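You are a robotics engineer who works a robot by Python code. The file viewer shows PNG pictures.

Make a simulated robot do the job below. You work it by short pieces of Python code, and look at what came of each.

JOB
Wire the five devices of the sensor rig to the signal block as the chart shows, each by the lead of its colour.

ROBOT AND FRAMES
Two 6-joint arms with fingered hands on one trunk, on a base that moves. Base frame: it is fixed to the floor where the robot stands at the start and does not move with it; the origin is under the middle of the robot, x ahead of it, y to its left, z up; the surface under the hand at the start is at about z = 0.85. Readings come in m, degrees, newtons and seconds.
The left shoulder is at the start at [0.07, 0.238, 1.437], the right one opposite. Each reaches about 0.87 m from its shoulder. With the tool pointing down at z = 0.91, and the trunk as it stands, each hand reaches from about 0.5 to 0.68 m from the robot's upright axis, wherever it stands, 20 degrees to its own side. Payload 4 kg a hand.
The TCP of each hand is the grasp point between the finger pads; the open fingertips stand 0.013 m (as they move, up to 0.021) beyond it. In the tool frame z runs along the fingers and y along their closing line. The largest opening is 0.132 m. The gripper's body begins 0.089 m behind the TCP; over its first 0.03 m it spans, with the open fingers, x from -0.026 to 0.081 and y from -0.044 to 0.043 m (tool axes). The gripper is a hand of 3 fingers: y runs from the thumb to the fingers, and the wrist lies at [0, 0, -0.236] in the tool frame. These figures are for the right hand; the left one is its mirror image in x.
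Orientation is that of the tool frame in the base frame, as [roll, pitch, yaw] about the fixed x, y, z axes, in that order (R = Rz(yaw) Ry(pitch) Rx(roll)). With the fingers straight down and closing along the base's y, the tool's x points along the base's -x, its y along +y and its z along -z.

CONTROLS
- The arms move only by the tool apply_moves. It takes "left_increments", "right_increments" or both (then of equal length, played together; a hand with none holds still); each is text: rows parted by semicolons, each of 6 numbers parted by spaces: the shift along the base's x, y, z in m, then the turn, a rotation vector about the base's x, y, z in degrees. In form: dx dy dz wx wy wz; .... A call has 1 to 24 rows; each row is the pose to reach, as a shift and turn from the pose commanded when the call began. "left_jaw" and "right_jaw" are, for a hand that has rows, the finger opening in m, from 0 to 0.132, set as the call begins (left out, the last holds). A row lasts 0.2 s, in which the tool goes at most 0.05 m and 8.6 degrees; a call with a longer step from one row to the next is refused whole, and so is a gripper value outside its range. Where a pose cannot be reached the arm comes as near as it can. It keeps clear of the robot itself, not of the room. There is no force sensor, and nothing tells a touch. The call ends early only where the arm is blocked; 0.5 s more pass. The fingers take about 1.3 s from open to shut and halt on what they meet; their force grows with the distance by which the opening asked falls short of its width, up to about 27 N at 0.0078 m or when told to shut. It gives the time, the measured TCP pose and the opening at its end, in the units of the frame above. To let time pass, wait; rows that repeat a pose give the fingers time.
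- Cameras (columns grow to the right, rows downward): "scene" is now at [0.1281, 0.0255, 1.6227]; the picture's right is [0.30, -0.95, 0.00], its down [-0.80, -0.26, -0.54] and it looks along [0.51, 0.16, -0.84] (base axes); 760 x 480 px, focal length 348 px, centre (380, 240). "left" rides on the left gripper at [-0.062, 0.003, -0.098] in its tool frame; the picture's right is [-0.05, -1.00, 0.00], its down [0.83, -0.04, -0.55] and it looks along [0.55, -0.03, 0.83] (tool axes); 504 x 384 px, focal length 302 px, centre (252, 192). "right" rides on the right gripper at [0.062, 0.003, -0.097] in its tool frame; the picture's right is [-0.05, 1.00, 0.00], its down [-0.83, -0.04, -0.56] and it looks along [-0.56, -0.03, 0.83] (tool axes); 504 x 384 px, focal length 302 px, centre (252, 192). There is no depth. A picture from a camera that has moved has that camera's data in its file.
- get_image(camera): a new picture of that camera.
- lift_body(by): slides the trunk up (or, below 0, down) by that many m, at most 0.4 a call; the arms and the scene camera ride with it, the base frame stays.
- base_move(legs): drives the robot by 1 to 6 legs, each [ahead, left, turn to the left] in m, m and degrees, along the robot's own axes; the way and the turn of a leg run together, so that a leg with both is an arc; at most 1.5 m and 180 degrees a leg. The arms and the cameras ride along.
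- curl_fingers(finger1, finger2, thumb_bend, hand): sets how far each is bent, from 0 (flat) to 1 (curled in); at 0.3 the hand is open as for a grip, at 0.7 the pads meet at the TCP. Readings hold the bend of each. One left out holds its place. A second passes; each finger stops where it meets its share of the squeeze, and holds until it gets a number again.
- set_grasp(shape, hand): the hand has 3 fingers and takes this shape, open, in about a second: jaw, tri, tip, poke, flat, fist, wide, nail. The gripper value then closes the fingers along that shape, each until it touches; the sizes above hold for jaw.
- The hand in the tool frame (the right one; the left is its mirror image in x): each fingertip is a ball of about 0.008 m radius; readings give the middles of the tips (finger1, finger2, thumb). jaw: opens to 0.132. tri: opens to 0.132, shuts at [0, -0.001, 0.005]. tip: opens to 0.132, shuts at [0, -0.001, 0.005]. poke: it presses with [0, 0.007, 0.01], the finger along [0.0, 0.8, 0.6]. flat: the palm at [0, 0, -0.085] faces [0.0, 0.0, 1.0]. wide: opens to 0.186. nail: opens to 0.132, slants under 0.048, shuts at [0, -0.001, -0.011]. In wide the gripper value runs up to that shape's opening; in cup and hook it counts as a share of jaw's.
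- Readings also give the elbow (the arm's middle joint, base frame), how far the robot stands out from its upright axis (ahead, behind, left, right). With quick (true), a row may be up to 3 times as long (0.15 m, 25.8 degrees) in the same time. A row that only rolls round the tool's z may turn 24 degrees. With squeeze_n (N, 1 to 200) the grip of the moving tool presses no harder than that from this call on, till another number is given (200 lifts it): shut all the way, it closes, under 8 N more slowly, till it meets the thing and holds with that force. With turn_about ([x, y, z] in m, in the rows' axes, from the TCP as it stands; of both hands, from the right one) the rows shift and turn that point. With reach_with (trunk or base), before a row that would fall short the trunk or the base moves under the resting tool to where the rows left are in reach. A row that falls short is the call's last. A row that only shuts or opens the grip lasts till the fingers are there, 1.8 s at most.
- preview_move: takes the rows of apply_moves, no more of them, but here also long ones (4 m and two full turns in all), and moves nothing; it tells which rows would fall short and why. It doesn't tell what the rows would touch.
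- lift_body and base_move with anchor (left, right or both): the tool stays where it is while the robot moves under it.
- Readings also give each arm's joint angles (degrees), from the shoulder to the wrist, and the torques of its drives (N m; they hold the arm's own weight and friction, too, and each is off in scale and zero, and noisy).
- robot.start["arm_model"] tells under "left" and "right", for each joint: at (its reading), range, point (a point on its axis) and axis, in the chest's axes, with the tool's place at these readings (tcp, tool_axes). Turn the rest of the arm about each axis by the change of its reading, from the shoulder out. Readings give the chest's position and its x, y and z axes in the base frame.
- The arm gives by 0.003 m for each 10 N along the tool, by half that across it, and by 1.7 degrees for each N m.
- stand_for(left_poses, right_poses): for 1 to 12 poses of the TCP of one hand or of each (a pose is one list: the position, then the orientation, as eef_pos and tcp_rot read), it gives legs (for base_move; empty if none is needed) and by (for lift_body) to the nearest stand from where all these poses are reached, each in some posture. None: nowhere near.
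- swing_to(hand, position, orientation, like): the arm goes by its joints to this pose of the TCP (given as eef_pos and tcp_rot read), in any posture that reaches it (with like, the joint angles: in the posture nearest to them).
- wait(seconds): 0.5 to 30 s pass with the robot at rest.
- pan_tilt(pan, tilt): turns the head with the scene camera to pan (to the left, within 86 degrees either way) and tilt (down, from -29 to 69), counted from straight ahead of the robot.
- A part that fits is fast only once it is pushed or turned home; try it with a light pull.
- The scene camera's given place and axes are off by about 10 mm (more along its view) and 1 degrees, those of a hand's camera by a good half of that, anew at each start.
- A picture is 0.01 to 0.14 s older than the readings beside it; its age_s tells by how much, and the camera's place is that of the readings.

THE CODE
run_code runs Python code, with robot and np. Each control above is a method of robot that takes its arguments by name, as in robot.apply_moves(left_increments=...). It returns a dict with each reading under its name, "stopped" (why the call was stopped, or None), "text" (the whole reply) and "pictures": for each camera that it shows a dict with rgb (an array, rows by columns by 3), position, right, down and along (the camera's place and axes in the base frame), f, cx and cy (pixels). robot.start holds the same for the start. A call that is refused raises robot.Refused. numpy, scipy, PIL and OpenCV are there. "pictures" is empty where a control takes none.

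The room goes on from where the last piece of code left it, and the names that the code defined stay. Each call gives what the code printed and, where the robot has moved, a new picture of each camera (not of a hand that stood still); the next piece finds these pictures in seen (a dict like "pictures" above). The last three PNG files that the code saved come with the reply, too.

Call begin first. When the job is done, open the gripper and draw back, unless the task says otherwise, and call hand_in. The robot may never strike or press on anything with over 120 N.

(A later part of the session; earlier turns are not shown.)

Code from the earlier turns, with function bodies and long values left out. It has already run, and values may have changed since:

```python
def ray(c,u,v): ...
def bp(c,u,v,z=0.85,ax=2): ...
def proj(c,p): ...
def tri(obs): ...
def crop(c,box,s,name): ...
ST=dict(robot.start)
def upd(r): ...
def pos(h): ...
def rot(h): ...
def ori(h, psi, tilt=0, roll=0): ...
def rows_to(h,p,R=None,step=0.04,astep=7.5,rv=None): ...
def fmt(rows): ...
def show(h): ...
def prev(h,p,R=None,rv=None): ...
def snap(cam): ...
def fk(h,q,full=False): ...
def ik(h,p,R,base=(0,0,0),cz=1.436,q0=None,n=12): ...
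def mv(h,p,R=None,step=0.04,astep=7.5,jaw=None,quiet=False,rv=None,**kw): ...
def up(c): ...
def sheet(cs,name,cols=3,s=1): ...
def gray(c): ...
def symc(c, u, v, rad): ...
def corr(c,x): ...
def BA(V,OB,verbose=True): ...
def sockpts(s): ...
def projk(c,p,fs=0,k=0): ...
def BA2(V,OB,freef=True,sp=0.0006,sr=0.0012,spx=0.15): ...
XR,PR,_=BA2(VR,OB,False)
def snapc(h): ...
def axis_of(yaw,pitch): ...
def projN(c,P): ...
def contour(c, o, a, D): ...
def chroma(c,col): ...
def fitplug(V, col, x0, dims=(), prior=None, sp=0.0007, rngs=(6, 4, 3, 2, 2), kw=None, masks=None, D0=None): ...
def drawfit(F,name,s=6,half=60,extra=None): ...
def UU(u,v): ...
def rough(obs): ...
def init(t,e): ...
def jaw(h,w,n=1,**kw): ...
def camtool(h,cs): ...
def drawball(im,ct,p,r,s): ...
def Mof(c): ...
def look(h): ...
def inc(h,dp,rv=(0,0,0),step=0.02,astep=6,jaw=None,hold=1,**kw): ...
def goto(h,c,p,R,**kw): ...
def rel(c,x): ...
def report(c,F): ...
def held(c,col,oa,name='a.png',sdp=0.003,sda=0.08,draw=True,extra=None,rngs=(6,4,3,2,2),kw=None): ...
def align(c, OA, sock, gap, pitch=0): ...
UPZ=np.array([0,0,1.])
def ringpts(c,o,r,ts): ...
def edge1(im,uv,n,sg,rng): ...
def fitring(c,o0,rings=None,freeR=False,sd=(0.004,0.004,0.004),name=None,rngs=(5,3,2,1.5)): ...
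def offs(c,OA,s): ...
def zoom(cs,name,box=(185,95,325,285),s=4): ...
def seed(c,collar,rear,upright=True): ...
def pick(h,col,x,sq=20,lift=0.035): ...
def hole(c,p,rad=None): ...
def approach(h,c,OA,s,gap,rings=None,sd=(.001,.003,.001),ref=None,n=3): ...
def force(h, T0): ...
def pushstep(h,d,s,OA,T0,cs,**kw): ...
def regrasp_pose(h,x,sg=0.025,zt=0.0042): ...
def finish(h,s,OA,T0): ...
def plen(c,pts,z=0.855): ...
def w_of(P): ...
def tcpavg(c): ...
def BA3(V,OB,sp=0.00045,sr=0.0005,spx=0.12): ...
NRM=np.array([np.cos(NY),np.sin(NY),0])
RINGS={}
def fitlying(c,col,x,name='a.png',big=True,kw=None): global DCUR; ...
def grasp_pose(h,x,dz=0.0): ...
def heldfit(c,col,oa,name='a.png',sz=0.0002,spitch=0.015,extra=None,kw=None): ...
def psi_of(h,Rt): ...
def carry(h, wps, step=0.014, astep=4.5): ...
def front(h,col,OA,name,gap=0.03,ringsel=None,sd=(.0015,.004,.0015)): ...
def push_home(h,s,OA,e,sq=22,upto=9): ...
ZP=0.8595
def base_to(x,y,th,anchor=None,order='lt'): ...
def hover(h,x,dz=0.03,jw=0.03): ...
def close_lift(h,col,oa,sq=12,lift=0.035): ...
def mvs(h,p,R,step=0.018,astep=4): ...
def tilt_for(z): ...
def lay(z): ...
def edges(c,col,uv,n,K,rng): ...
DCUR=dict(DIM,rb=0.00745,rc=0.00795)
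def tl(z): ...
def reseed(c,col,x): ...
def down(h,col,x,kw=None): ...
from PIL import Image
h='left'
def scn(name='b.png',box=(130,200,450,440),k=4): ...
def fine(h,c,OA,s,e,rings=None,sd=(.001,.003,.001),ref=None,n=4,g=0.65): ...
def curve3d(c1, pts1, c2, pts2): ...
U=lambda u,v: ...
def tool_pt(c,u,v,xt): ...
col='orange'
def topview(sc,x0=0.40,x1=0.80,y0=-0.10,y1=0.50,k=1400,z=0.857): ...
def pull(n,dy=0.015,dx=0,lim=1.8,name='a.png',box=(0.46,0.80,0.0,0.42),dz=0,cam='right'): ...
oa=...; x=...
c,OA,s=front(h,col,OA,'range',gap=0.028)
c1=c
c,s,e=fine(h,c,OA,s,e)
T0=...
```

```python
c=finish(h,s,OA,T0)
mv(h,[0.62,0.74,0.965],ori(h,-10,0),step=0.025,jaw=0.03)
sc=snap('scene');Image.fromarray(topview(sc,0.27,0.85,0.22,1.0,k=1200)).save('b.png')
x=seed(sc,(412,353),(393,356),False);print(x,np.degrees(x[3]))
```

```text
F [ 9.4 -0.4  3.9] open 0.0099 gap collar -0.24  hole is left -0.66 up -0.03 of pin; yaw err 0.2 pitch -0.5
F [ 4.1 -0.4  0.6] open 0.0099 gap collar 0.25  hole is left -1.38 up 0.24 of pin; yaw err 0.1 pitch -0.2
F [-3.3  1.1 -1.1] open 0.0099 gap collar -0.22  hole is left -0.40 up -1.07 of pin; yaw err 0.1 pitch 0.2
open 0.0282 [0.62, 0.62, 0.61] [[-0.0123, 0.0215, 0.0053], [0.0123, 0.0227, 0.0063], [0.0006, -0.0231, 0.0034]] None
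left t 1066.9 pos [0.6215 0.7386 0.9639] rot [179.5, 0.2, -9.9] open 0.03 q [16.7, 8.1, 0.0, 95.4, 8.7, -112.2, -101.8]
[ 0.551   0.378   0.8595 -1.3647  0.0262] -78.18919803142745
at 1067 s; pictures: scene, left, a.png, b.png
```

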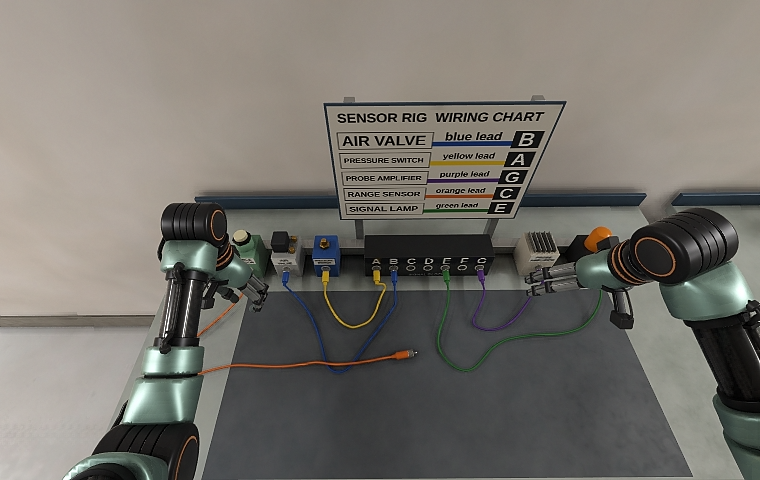

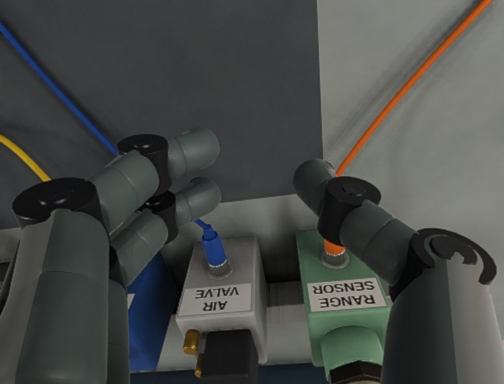

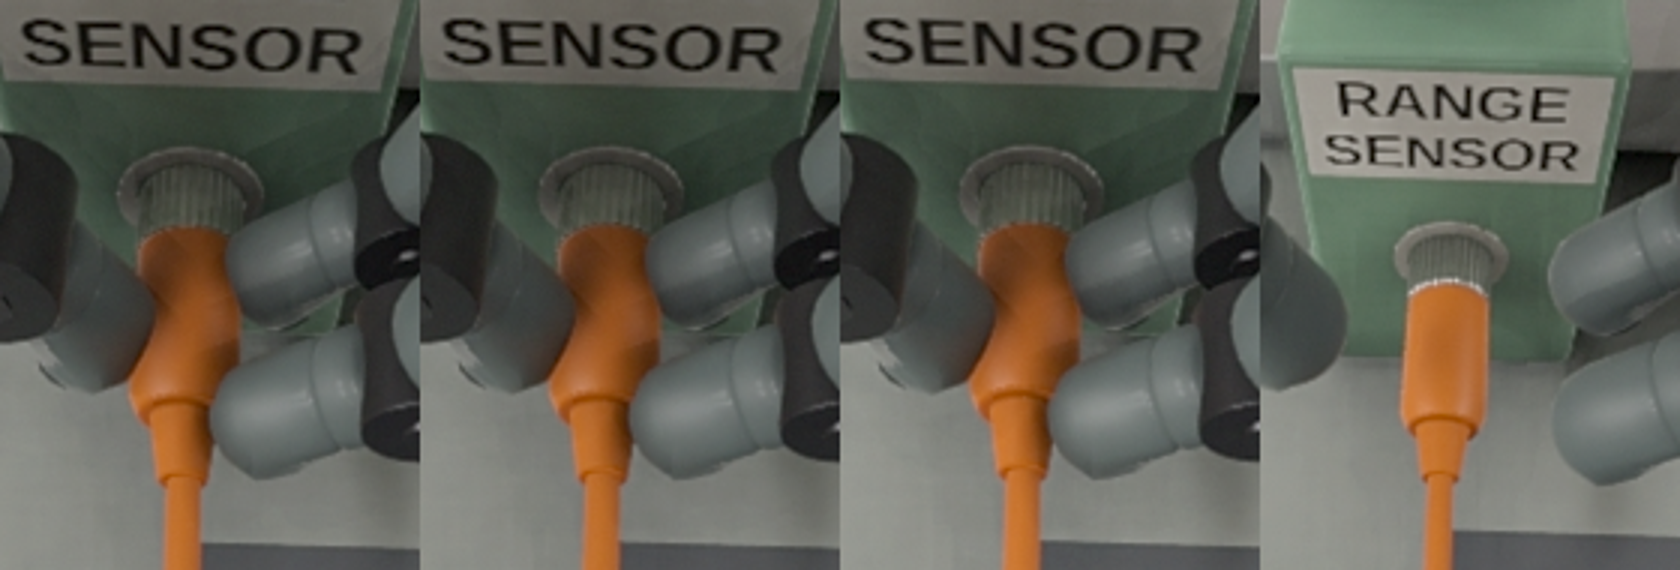

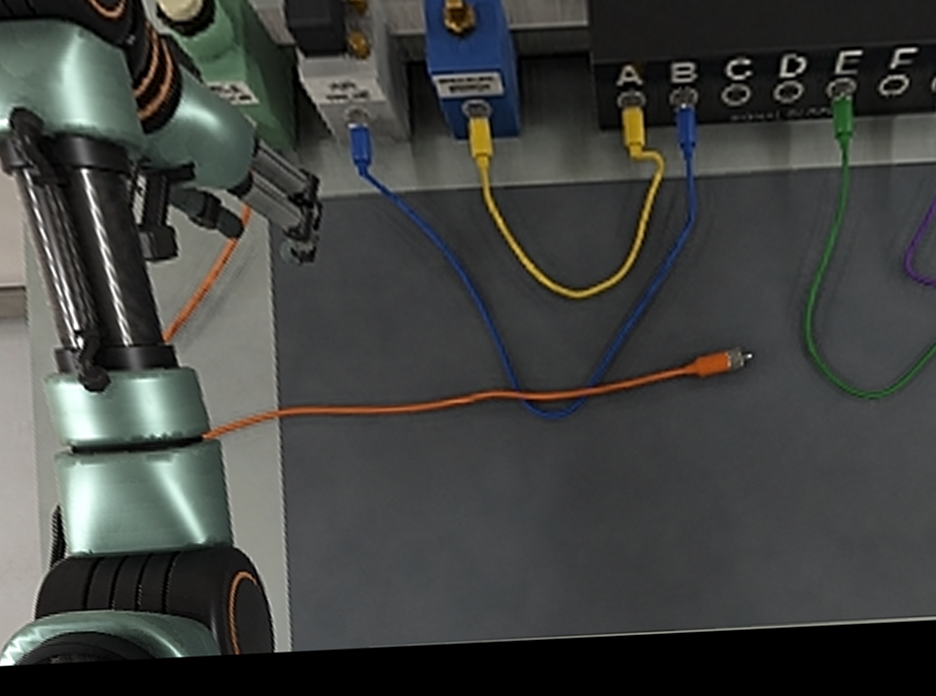

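```python
jaw('right',0.04,n=2)
base_to(0.01,0.21,-9);show(h)
p,R=grasp_pose(h,x,0.06);mv(h,p,R,step=0.03)
c=look(h);x=fitlying(c,col,reseed(c,col,x))
c=hover(h,x,dz=0.025,jw=0.03);x=fitlying(c,col,x)
sheet([c],'b.png',1,2)
```

```text
open 0.0393 [0.58, 0.58, 0.58] [[0.0116, 0.0278, 0.0045], [-0.0117, 0.0285, 0.0048], [0.0001, -0.0293, 0.0035]] None
base [0.0109, 0.214, -9.0] None []
left t 1072.2 pos [0.5431 0.4106 0.964 ] rot [179.7, 0.4, -21.9] open 0.0297 q [16.7, 8.2, 0.0, 95.4, 8.8, -112.3, -101.8]
left t 1074.1 pos [0.5453 0.4034 0.9239] rot [178.7, -2.5, -78.1] open 0.0297 q [15.6, 7.8, 0.0, 89.5, 10.5, -105.4, -158.5]
in tool mm [ 17.88 -14.34  65.55] axis [ 1.    -0.007  0.016] | world [0.562  0.3857 0.8594] [-77.9    1.39] sd [0.1  0.12 0.2 ] [0.19 0.28] cost 0.38
   radii 7.32 7.74
left t 1075.1 pos [0.556  0.4089 0.891 ] rot [179.2, -2.6, -77.6] open 0.0297 q [16.3, 8.3, 0.0, 82.1, 11.0, -98.2, -159.3]
in tool mm [23.51 -0.82 32.23] axis [1.    0.015 0.026] | world [0.5617 0.3848 0.8594] [-78.66   1.26] sd [0.07 0.15 0.19] [0.13 0.27] cost 0.41
   radii 7.38 4.83
at 1075 s; pictures: scene, right, left, a.png, b.png
```

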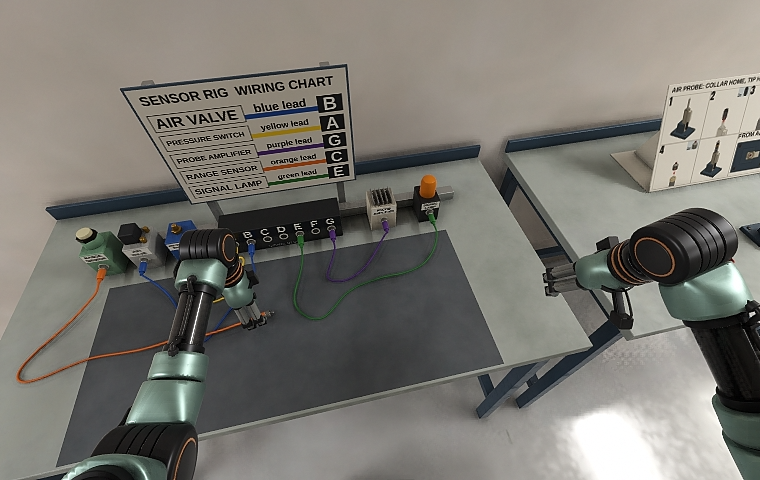

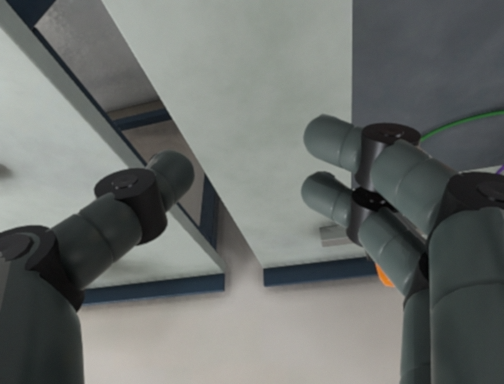

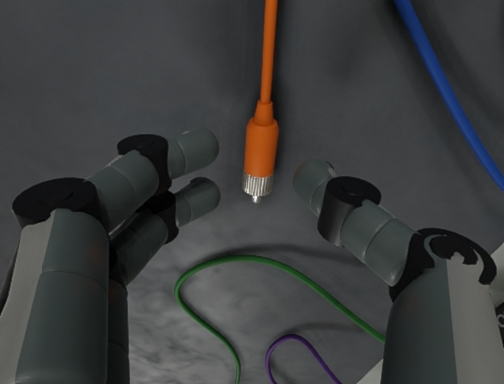

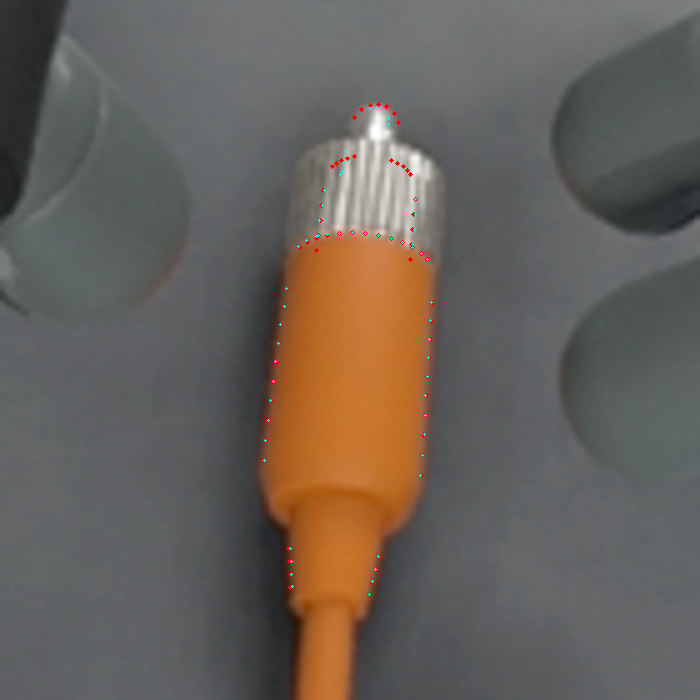

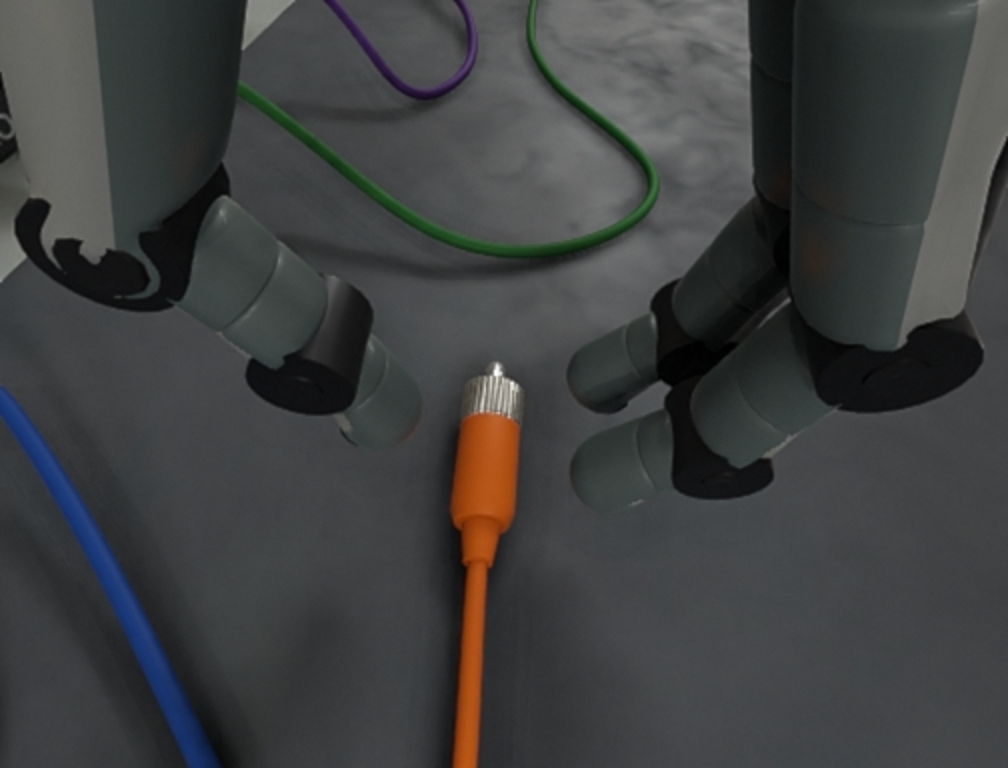

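```python
c,x,oa=down(h,col,x)
if oa[0][2]>0.0071:
    T0=np.array(ST[h+'_joint torques']);inc(h,[0,0,-0.001],hold=2);c=look(h);print(force(h,T0),c['tcp'])
    x=fitlying(c,col,x,big=(6,4,3,2,2));oa=rel(c,x)
if abs(oa[0][1])<0.003 and abs(oa[0][0]-0.025)<0.002 and oa[0][2]<0.0075: c,OA=close_lift(h,col,oa)
```

```text
in tool mm [24.69 -0.81 22.49] axis [ 1.    -0.001  0.025] | world [0.5625 0.3857 0.8594] [-78.73   1.34] sd [0.07 0.16 0.19] [0.14 0.27] cost 0.40
   radii 7.4 4.92
in tool mm [24.75  0.52  6.58] axis [ 1.    -0.005  0.018] | world [0.5615 0.3852 0.8593] [-78.38   1.21] sd [0.07 0.17 0.19] [0.12 0.26] cost 0.63
   radii 7.38 6.07
   d [-1.2 -0.  -0.4] yaw 0.3 F [-0.2 -0.7 -1.6] z 0.8649
open 0.0102 [0.68, 0.68, 0.66] [[-0.0117, 0.0121, 0.0051], [0.0115, 0.0108, 0.0043], [-0.0006, -0.0151, 0.0043]] None
settled 0.0103 [[-0.0117, 0.0121, 0.0051], [0.0115, 0.0108, 0.0043], [-0.0006, -0.0151, 0.0043]]
in tool mm [25.23 -2.    6.72] axis [ 0.998 -0.065  0.022] | world [0.563  0.3861 0.8593] [-75.05   1.04] sd [0.08 0.2  0.18] [0.12 0.47] cost 0.98
in tool mm [25.13 -2.91  6.87] axis [ 0.996 -0.092  0.019] | world [0.565  0.3865 0.8924] [-73.53   1.21] sd [0.08 0.19 0.19] [0.14 0.33] cost 0.84
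opening 0.0103 [[-0.0117, 0.0121, 0.0051], [0.0115, 0.0108, 0.0043], [-0.0006, -0.0151, 0.0043]]
at 1081 s; pictures: scene, left, a.png, b.png, c.png
```

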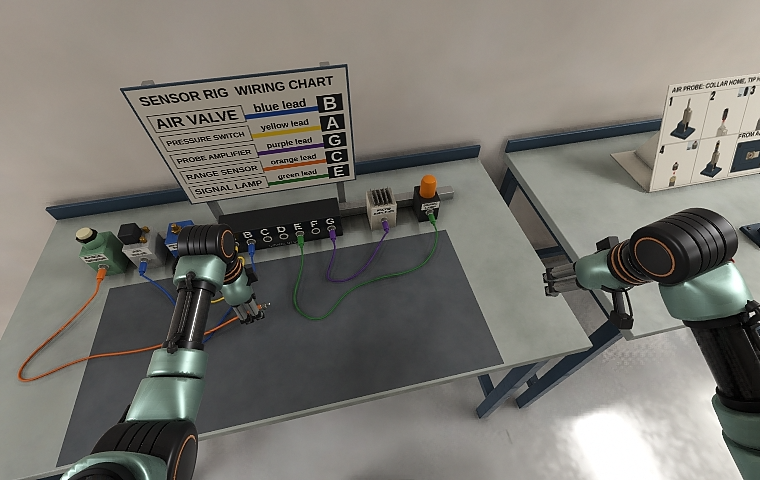

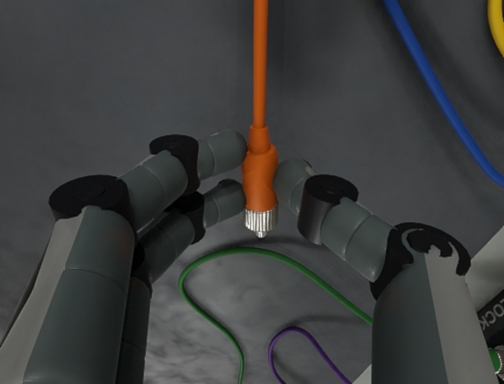

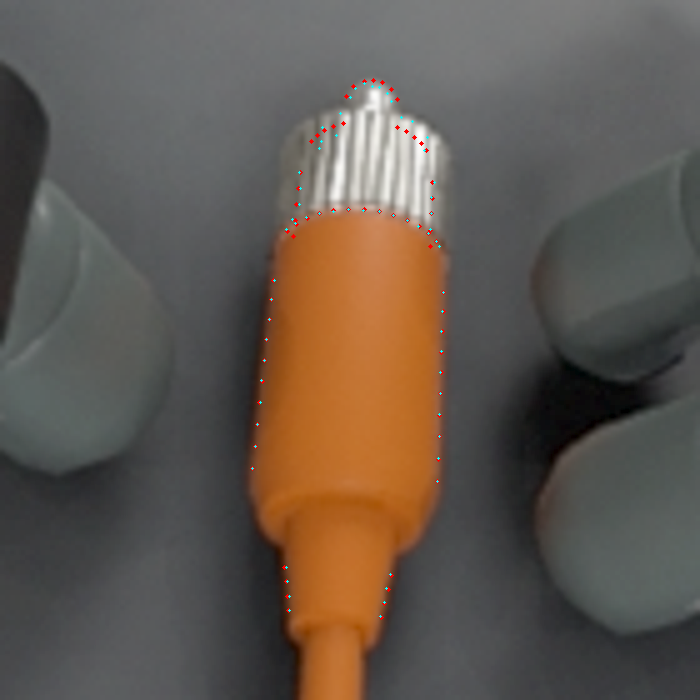

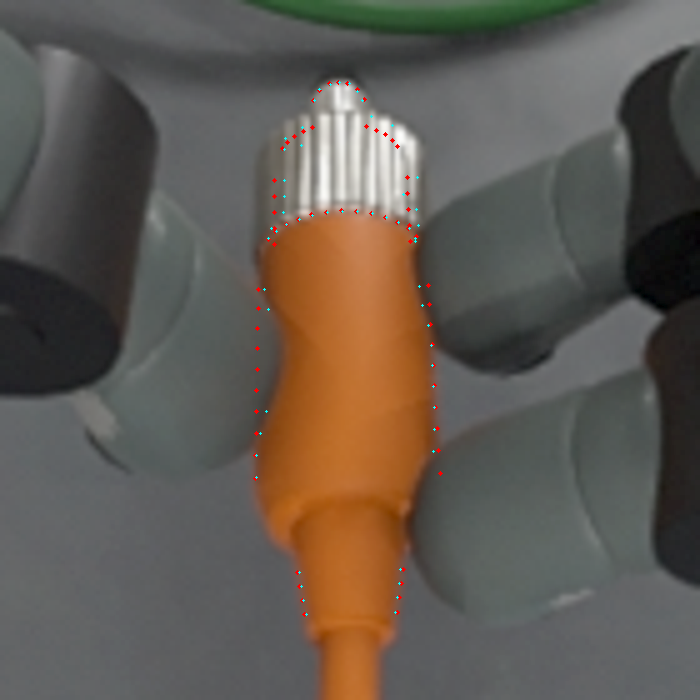

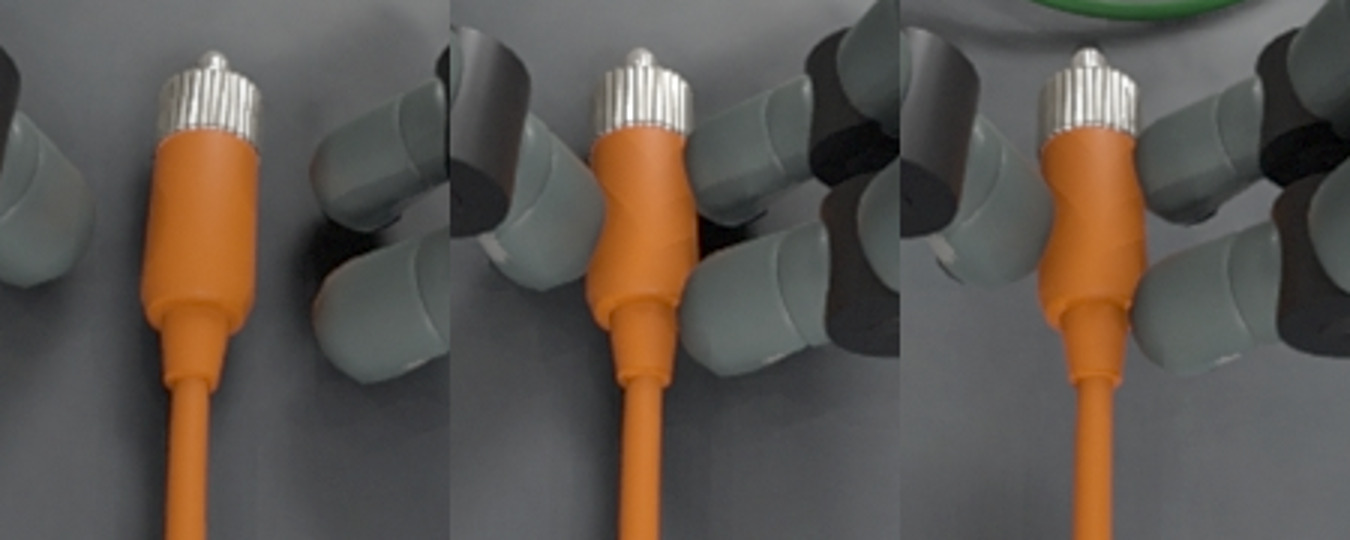

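```python
carry(h,[(0.575,0.39,0.915,35),(0.60,0.385,0.915,40)],step=0.008,astep=4)
base_to(0.04,0.13,3,anchor='left');base_to(0.135,0.115,3,anchor='left')
carry(h,[(0.665,0.385,0.908,1)],step=0.008,astep=4)
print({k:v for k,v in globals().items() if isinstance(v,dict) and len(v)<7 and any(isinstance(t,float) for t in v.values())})
c=look(h);OA=heldfit(c,col,OA,'a.png');OA2=heldfit(c,col,OA,'b.png',sz=0.004)
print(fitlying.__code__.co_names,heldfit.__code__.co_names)
```

```text
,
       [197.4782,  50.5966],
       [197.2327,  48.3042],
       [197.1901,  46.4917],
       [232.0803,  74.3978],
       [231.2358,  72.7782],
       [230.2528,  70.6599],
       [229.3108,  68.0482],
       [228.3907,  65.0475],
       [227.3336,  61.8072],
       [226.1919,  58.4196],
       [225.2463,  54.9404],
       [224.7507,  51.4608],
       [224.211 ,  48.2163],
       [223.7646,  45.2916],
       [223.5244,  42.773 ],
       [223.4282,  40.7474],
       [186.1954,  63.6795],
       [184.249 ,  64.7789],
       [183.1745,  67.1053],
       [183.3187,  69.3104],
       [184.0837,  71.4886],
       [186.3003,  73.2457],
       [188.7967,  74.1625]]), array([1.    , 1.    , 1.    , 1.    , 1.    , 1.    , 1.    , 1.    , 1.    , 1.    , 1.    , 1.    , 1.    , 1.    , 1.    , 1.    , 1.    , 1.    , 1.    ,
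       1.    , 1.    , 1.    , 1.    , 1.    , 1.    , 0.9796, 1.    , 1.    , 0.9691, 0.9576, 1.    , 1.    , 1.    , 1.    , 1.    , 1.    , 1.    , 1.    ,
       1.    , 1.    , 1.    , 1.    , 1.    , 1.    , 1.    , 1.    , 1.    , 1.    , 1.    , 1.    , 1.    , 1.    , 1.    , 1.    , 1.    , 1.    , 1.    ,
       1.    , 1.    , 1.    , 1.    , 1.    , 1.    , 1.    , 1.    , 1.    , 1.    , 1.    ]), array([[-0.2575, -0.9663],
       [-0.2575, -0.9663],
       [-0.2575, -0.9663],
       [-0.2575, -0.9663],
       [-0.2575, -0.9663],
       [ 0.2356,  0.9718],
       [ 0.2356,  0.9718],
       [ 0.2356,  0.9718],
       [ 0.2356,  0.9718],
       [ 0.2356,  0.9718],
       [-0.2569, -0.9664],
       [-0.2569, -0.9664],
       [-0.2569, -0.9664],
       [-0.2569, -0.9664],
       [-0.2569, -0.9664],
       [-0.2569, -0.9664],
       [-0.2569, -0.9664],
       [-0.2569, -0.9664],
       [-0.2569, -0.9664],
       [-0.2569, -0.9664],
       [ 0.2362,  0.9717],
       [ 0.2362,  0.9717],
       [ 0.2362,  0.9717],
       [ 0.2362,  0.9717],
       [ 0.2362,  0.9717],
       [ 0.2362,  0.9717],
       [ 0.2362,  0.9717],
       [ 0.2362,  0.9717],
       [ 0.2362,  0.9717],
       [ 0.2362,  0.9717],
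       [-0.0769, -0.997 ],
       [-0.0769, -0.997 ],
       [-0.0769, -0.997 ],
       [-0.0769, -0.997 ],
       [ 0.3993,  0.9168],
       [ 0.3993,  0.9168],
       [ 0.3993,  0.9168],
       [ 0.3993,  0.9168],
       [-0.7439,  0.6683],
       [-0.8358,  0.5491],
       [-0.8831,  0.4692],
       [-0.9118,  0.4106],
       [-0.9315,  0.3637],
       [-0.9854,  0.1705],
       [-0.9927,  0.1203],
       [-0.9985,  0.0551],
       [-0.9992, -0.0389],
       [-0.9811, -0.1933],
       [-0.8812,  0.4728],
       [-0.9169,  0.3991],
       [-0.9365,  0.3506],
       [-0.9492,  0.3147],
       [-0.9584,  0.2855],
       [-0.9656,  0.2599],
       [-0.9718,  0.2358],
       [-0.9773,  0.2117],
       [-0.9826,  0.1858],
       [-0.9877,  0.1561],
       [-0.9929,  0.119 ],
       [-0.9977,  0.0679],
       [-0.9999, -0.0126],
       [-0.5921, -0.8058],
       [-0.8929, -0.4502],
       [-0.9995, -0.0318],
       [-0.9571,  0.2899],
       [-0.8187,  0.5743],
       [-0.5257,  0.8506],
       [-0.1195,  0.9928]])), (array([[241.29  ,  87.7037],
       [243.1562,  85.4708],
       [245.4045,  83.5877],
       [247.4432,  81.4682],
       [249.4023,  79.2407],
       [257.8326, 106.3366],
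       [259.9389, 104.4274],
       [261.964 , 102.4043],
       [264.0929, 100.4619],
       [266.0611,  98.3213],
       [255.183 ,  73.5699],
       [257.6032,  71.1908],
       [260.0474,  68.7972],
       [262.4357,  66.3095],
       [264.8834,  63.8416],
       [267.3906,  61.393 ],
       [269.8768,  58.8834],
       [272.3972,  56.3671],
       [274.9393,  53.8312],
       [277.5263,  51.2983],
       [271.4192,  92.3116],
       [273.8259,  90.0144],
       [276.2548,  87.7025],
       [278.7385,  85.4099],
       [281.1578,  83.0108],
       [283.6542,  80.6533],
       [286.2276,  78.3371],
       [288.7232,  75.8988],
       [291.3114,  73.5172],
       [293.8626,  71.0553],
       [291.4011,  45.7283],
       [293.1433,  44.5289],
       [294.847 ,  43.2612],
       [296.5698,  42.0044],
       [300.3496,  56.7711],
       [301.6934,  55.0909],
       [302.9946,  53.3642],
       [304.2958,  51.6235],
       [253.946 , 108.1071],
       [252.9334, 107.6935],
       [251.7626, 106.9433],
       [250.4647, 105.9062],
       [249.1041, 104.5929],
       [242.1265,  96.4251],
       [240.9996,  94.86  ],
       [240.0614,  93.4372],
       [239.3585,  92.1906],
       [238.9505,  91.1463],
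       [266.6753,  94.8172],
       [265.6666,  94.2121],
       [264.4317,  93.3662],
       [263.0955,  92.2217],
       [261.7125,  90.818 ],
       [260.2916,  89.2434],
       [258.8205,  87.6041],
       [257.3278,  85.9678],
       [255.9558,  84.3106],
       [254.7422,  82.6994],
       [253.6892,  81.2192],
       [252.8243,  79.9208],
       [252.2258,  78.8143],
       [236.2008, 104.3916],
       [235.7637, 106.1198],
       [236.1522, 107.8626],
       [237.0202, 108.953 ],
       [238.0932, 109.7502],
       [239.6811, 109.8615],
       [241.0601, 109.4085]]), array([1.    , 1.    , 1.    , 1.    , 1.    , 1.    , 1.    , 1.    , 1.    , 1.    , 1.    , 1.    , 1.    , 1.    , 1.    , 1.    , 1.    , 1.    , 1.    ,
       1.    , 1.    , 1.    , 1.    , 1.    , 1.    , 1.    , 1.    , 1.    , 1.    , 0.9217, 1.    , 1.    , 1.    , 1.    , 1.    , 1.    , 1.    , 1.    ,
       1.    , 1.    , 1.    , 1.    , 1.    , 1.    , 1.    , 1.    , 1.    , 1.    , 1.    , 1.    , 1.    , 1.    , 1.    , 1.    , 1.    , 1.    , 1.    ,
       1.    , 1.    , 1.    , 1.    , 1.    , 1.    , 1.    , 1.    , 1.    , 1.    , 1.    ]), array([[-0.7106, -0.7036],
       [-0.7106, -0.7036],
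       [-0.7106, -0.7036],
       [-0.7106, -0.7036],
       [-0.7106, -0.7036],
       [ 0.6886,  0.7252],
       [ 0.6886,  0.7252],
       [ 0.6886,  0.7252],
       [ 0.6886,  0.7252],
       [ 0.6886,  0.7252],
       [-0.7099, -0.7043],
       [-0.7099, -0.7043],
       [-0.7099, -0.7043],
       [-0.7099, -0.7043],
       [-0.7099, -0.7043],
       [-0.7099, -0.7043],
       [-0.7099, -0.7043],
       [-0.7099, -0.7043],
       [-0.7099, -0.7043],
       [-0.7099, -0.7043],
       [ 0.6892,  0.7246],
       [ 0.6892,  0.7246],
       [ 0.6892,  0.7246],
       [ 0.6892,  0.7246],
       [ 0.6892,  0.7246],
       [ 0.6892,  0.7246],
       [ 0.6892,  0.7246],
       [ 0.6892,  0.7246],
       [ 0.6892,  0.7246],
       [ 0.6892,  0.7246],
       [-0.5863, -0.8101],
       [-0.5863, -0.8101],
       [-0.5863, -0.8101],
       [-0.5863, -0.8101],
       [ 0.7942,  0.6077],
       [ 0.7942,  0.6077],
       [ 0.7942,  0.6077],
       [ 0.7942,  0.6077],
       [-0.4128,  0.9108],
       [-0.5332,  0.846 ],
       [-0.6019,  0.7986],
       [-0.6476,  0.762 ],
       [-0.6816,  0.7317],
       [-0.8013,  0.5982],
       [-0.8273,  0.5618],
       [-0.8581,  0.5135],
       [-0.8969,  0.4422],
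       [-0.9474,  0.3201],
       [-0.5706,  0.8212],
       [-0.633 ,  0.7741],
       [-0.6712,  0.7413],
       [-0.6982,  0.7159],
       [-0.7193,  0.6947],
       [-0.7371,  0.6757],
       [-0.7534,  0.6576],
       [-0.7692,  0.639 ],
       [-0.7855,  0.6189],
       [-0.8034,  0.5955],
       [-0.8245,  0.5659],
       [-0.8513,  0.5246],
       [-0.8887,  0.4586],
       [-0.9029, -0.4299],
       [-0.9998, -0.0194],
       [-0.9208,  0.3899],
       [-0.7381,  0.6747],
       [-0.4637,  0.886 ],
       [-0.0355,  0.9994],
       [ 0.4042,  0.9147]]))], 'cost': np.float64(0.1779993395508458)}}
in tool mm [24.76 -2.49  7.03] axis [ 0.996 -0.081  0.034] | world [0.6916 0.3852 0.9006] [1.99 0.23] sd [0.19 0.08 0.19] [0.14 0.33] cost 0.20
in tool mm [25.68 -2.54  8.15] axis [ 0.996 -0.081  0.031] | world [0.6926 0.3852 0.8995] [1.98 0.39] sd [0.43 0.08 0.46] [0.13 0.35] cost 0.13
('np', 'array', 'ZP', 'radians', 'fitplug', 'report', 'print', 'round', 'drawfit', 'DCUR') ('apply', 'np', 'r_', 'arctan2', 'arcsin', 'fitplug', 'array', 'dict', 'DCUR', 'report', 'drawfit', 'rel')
at 1095 s; pictures: scene, right, left, a.png, b.png
```

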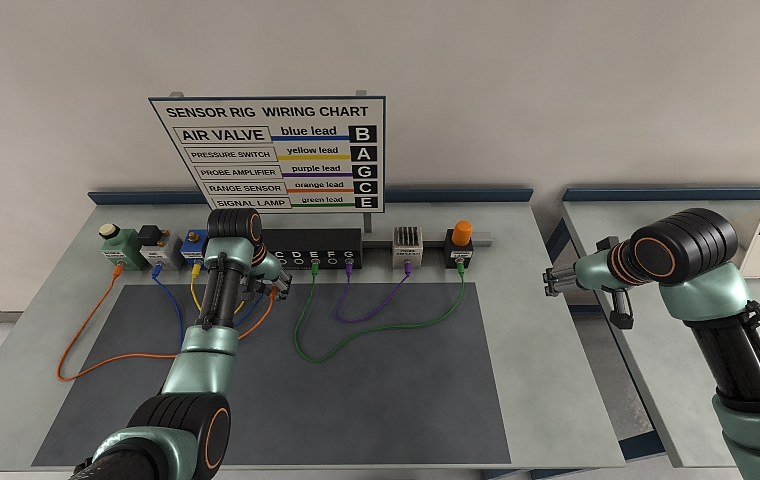

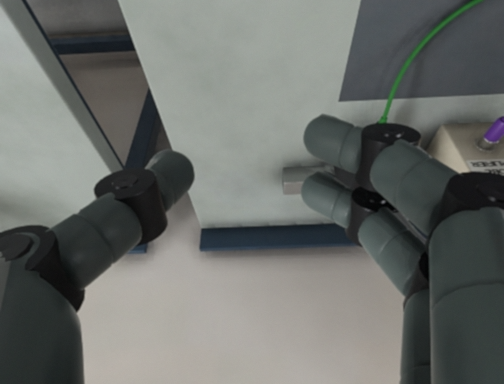

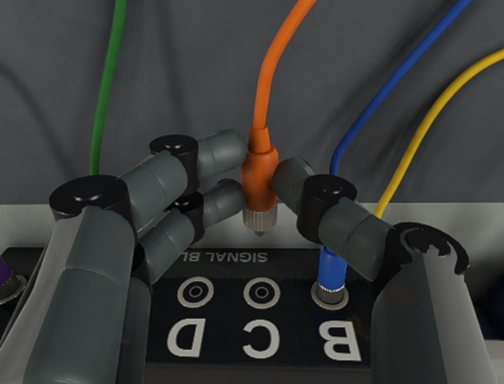

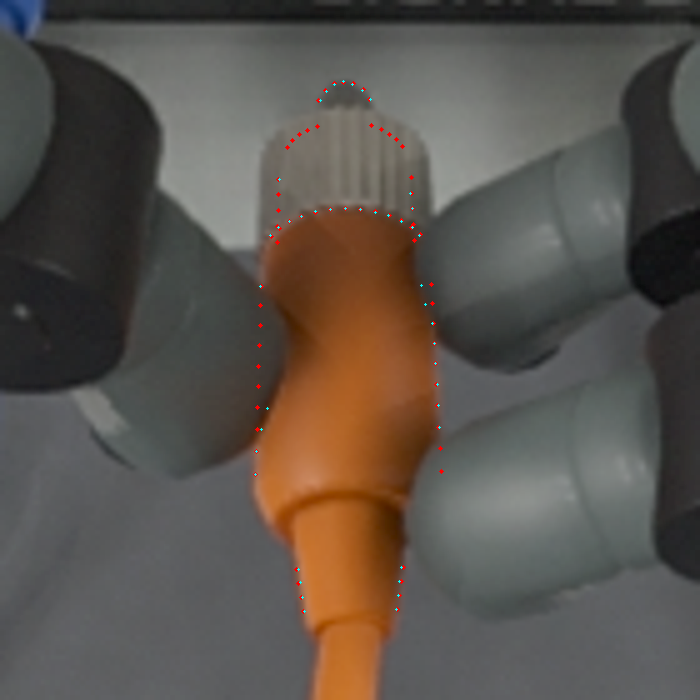

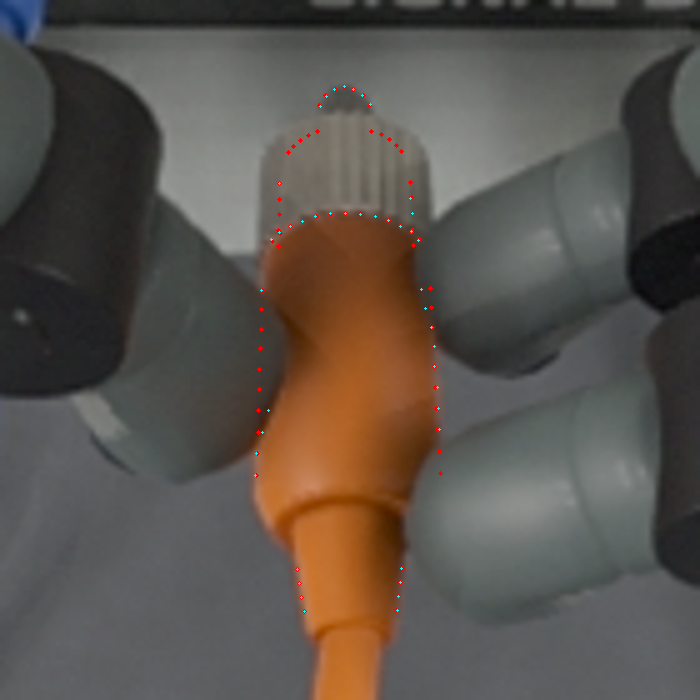

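```python
print(type(DCUR),{k:(round(float(v),5) if np.isscalar(v) else '..') for k,v in DCUR.items()})
for k,v in list(DCUR.items()):
    if np.isscalar(v) and abs(v-0.00607)<0.00002: DCUR[k]=0.0079
    if np.isscalar(v) and abs(v-0.00738)<0.00002: DCUR[k]=0.0075
print({k:(round(float(v),5) if np.isscalar(v) else '..') for k,v in DCUR.items()})
c,OA,s=front(h,col,OA,'C',gap=0.028);c1=c
OA2=heldfit(c,col,OA,'c.png',sz=0.004)
```

```text
<class 'dict'> {'rc': 0.00607, 'Lc': 0.01135, 'rb': 0.00738, 'Lb': 0.0255, 'Lp': 0.0095, 'rp': 0.00255, 'r1': 0.00475, 'r2': 0.00328, 'Lr': 0.009, 'Lch': 0.002}
{'rc': 0.0079, 'Lc': 0.01135, 'rb': 0.0075, 'Lb': 0.0255, 'Lp': 0.0095, 'rp': 0.00255, 'r1': 0.00475, 'r2': 0.00328, 'Lr': 0.009, 'Lch': 0.002}
in tool mm [25.  -2.6  7.1] axis [ 0.996 -0.084  0.019] | world [0.7347 0.3868 0.8909] [2.76 1.03] sd [0.19 0.06 0.18] [0.11 0.37] cost 0.15
socket [0.7625 0.3881 0.8902] [ 0.9619 -0.5245 -0.6376] [0.2002 0.0225 0.1727] 0.11
gap collar 27.82  hole is left 0.00 up -0.80 of pin; yaw err 0.1 pitch 1.0
in tool mm [25.47 -2.65  7.59] axis [ 0.996 -0.084  0.013] | world [0.7351 0.3868 0.8904] [2.78 1.38] sd [0.4  0.06 0.41] [0.11 0.4 ] cost 0.13
at 1097 s; pictures: scene, left, a.png, b.png, c.png
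```

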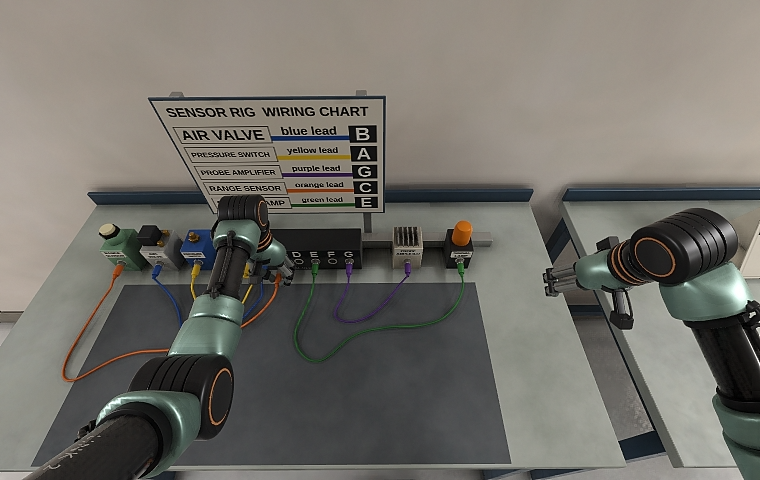

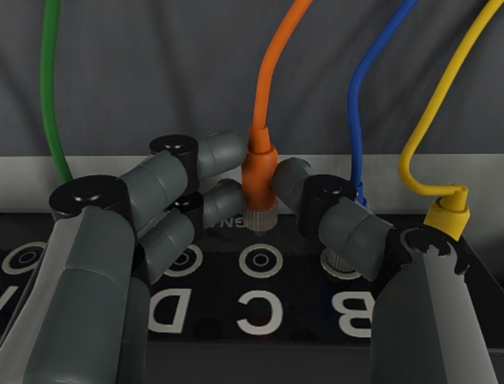

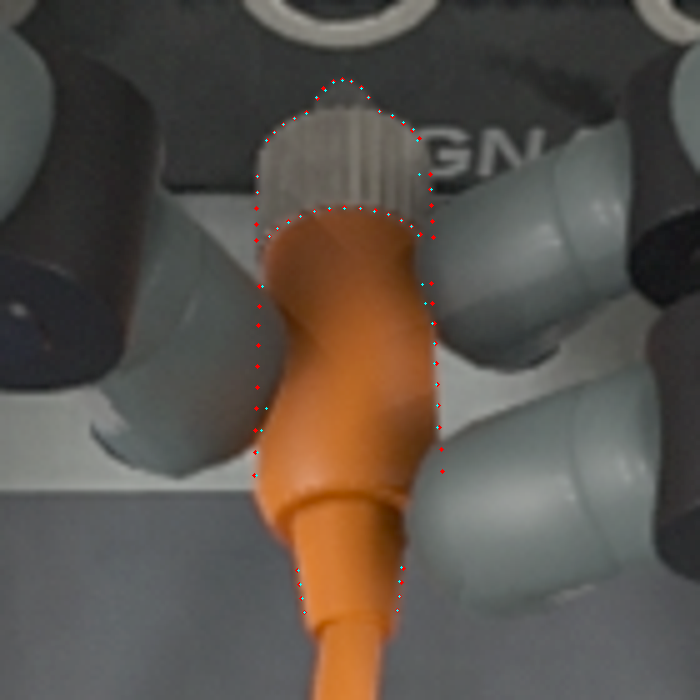

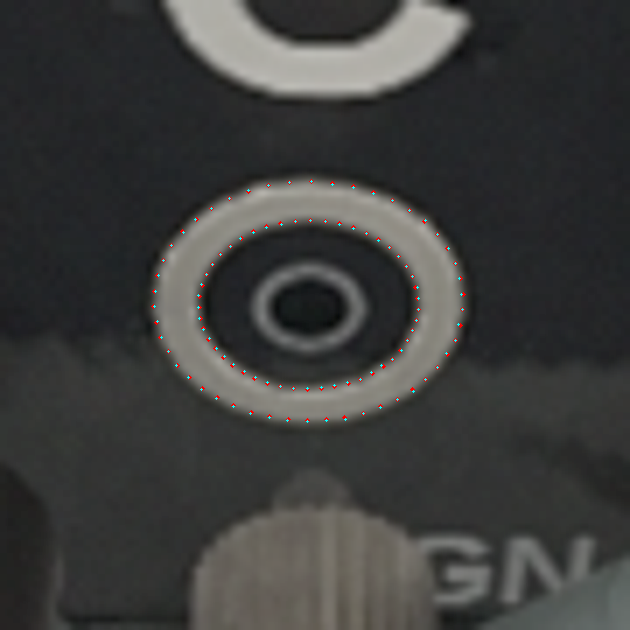

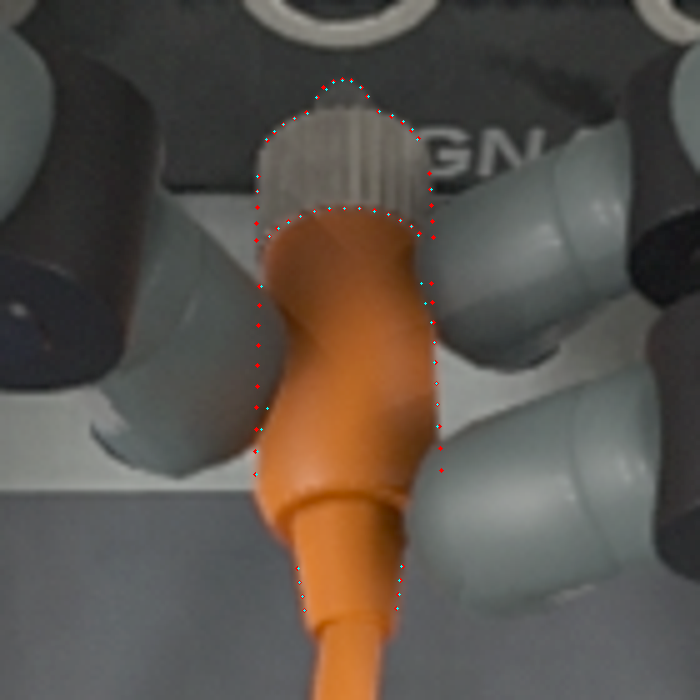

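```python
OA=((np.array(OA[0])+np.array(OA2[0]))/2,OA[1])
c,s,e=approach(h,c,OA,s,0.0145,RINGS[h][:2],(.001,.003,.001),n=1)
c,s,e=fine(h,c,OA,s,e)
if abs(e[1])<0.0007 and abs(e[2])<0.0008:
    ok,T0=push_home(h,s,OA,e);print(ok)
```

```text
[0.7622 0.3879 0.8906] 0.3 gap collar 15.26  hole is left -0.27 up -0.58 of pin; yaw err -0.0 pitch -0.1
F [ 2.3 -0.2  0.6] open 0.0098 gap collar 7.18  hole is left -0.20 up -0.35 of pin; yaw err -0.1 pitch -0.1
F [5.2 0.7 1.1] open 0.0101 gap collar 5.31  hole is left -0.90 up 0.74 of pin; yaw err -0.0 pitch -0.3
F [7.9 0.8 2.6] open 0.0101 gap collar 3.23  hole is left -1.56 up 0.23 of pin; yaw err 0.0 pitch -0.5
F [10.4  0.8  3.6] open 0.01 gap collar 2.54  hole is left -1.01 up 0.74 of pin; yaw err -0.0 pitch -0.7
F [ 9.  -0.5  2.1] open 0.01 gap collar -0.51  hole is left -1.26 up 0.49 of pin; yaw err -0.0 pitch -0.6
True
at 1103 s; pictures: scene, left, b.png, a.png
```

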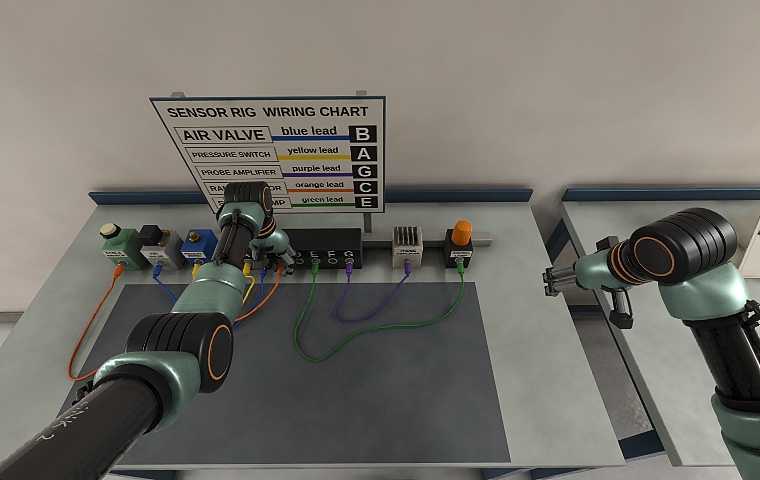

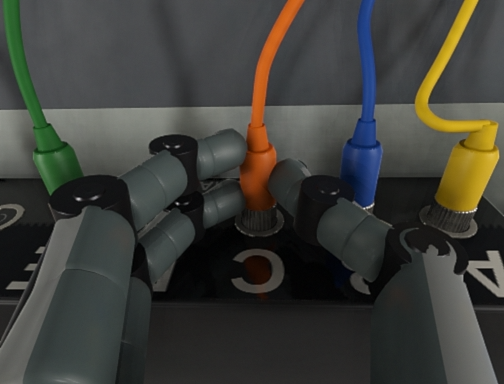

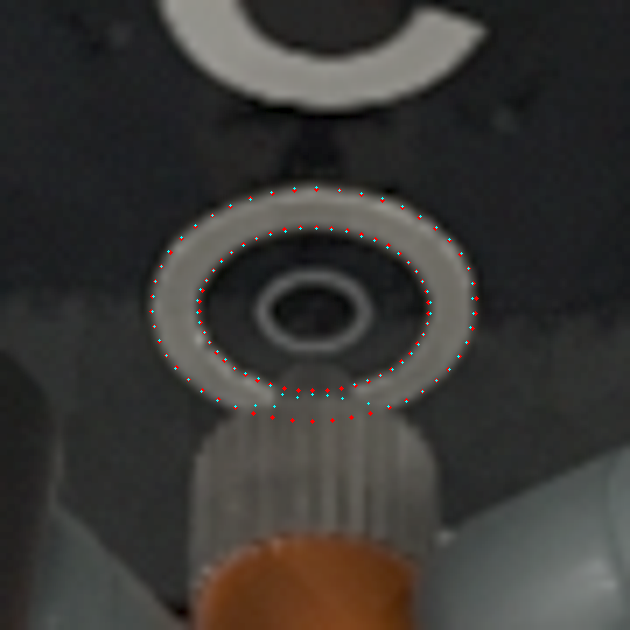

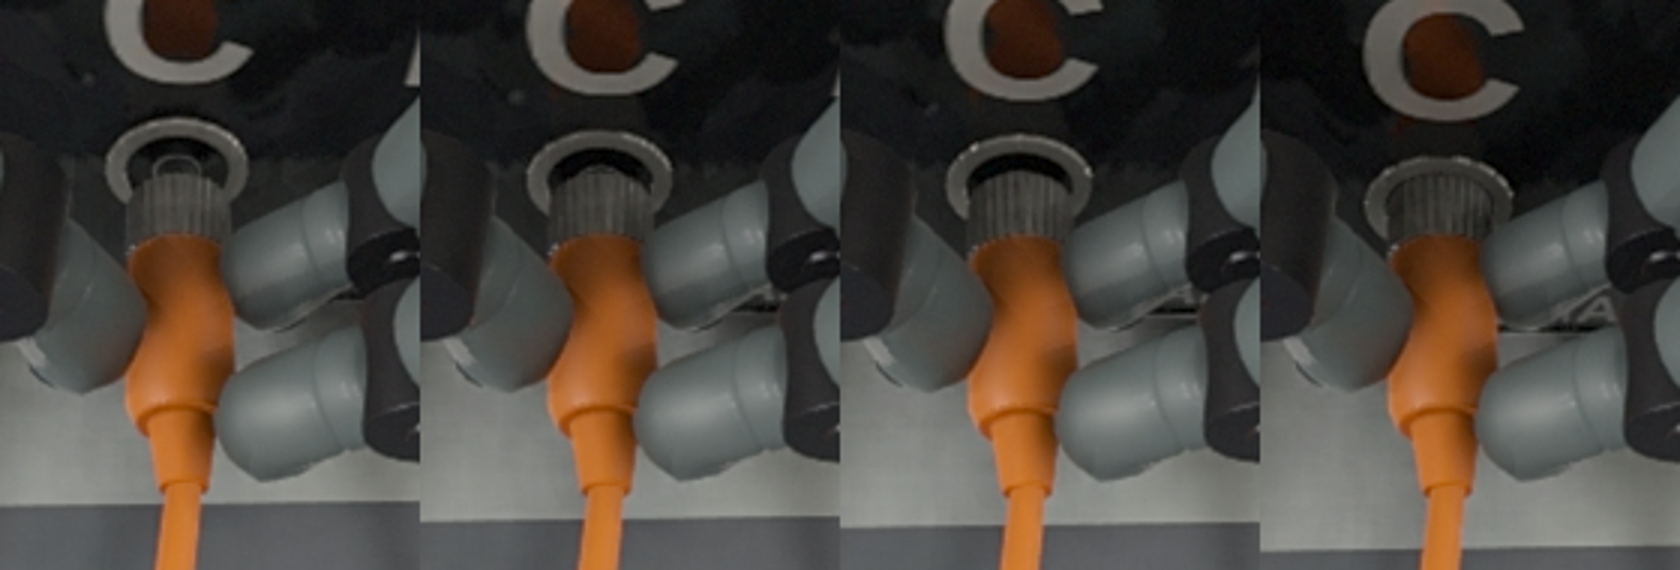

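```python
c=finish(h,s,OA,T0)
INS={}
def inspect_plug(name,hh='left'):
    p=PR[name]-NRM*0.04+UPZ*0.05
    mv(hh,p,ori(hh,2.7,0),step=0.02,jaw=0.06,quiet=True);INS[name]=look(hh)
def insheet(names,fn,k=5):
    ims=[]
    for n in names:
        cc=INS[n];u,v=proj(cc,PR[n]-NRM*0.012)[:2];u=int(round(u));v=int(round(v))
        ims.append(np.array(Image.fromarray(cc['rgb'][v-48:v+48,u-32:u+32][::-1,::-1].copy()).resize((64*k,96*k),Image.LANCZOS)))
    Image.fromarray(np.hstack(ims)).save(fn)
for n in ['C','B','A']: inspect_plug(n)
insheet(['A','B','C'],'b.png')
```

```text
F [10.2  0.3  3.1] open 0.01 gap collar -0.59  hole is left -1.44 up 0.53 of pin; yaw err -0.0 pitch -0.6
F [3.  0.6 3.1] open 0.0102 gap collar -0.73  hole is left -1.40 up -1.03 of pin; yaw err -0.1 pitch -0.2
F [-1.3  1.  -0.9] open 0.01 gap collar -0.58  hole is left -0.54 up -0.51 of pin; yaw err -0.1 pitch 0.0
open 0.0283 [0.62, 0.61, 0.61] [[-0.012, 0.0212, 0.0049], [0.0122, 0.0219, 0.0062], [0.0001, -0.0234, 0.0037]] None
at 1113 s; pictures: scene, left, a.png, b.png
```

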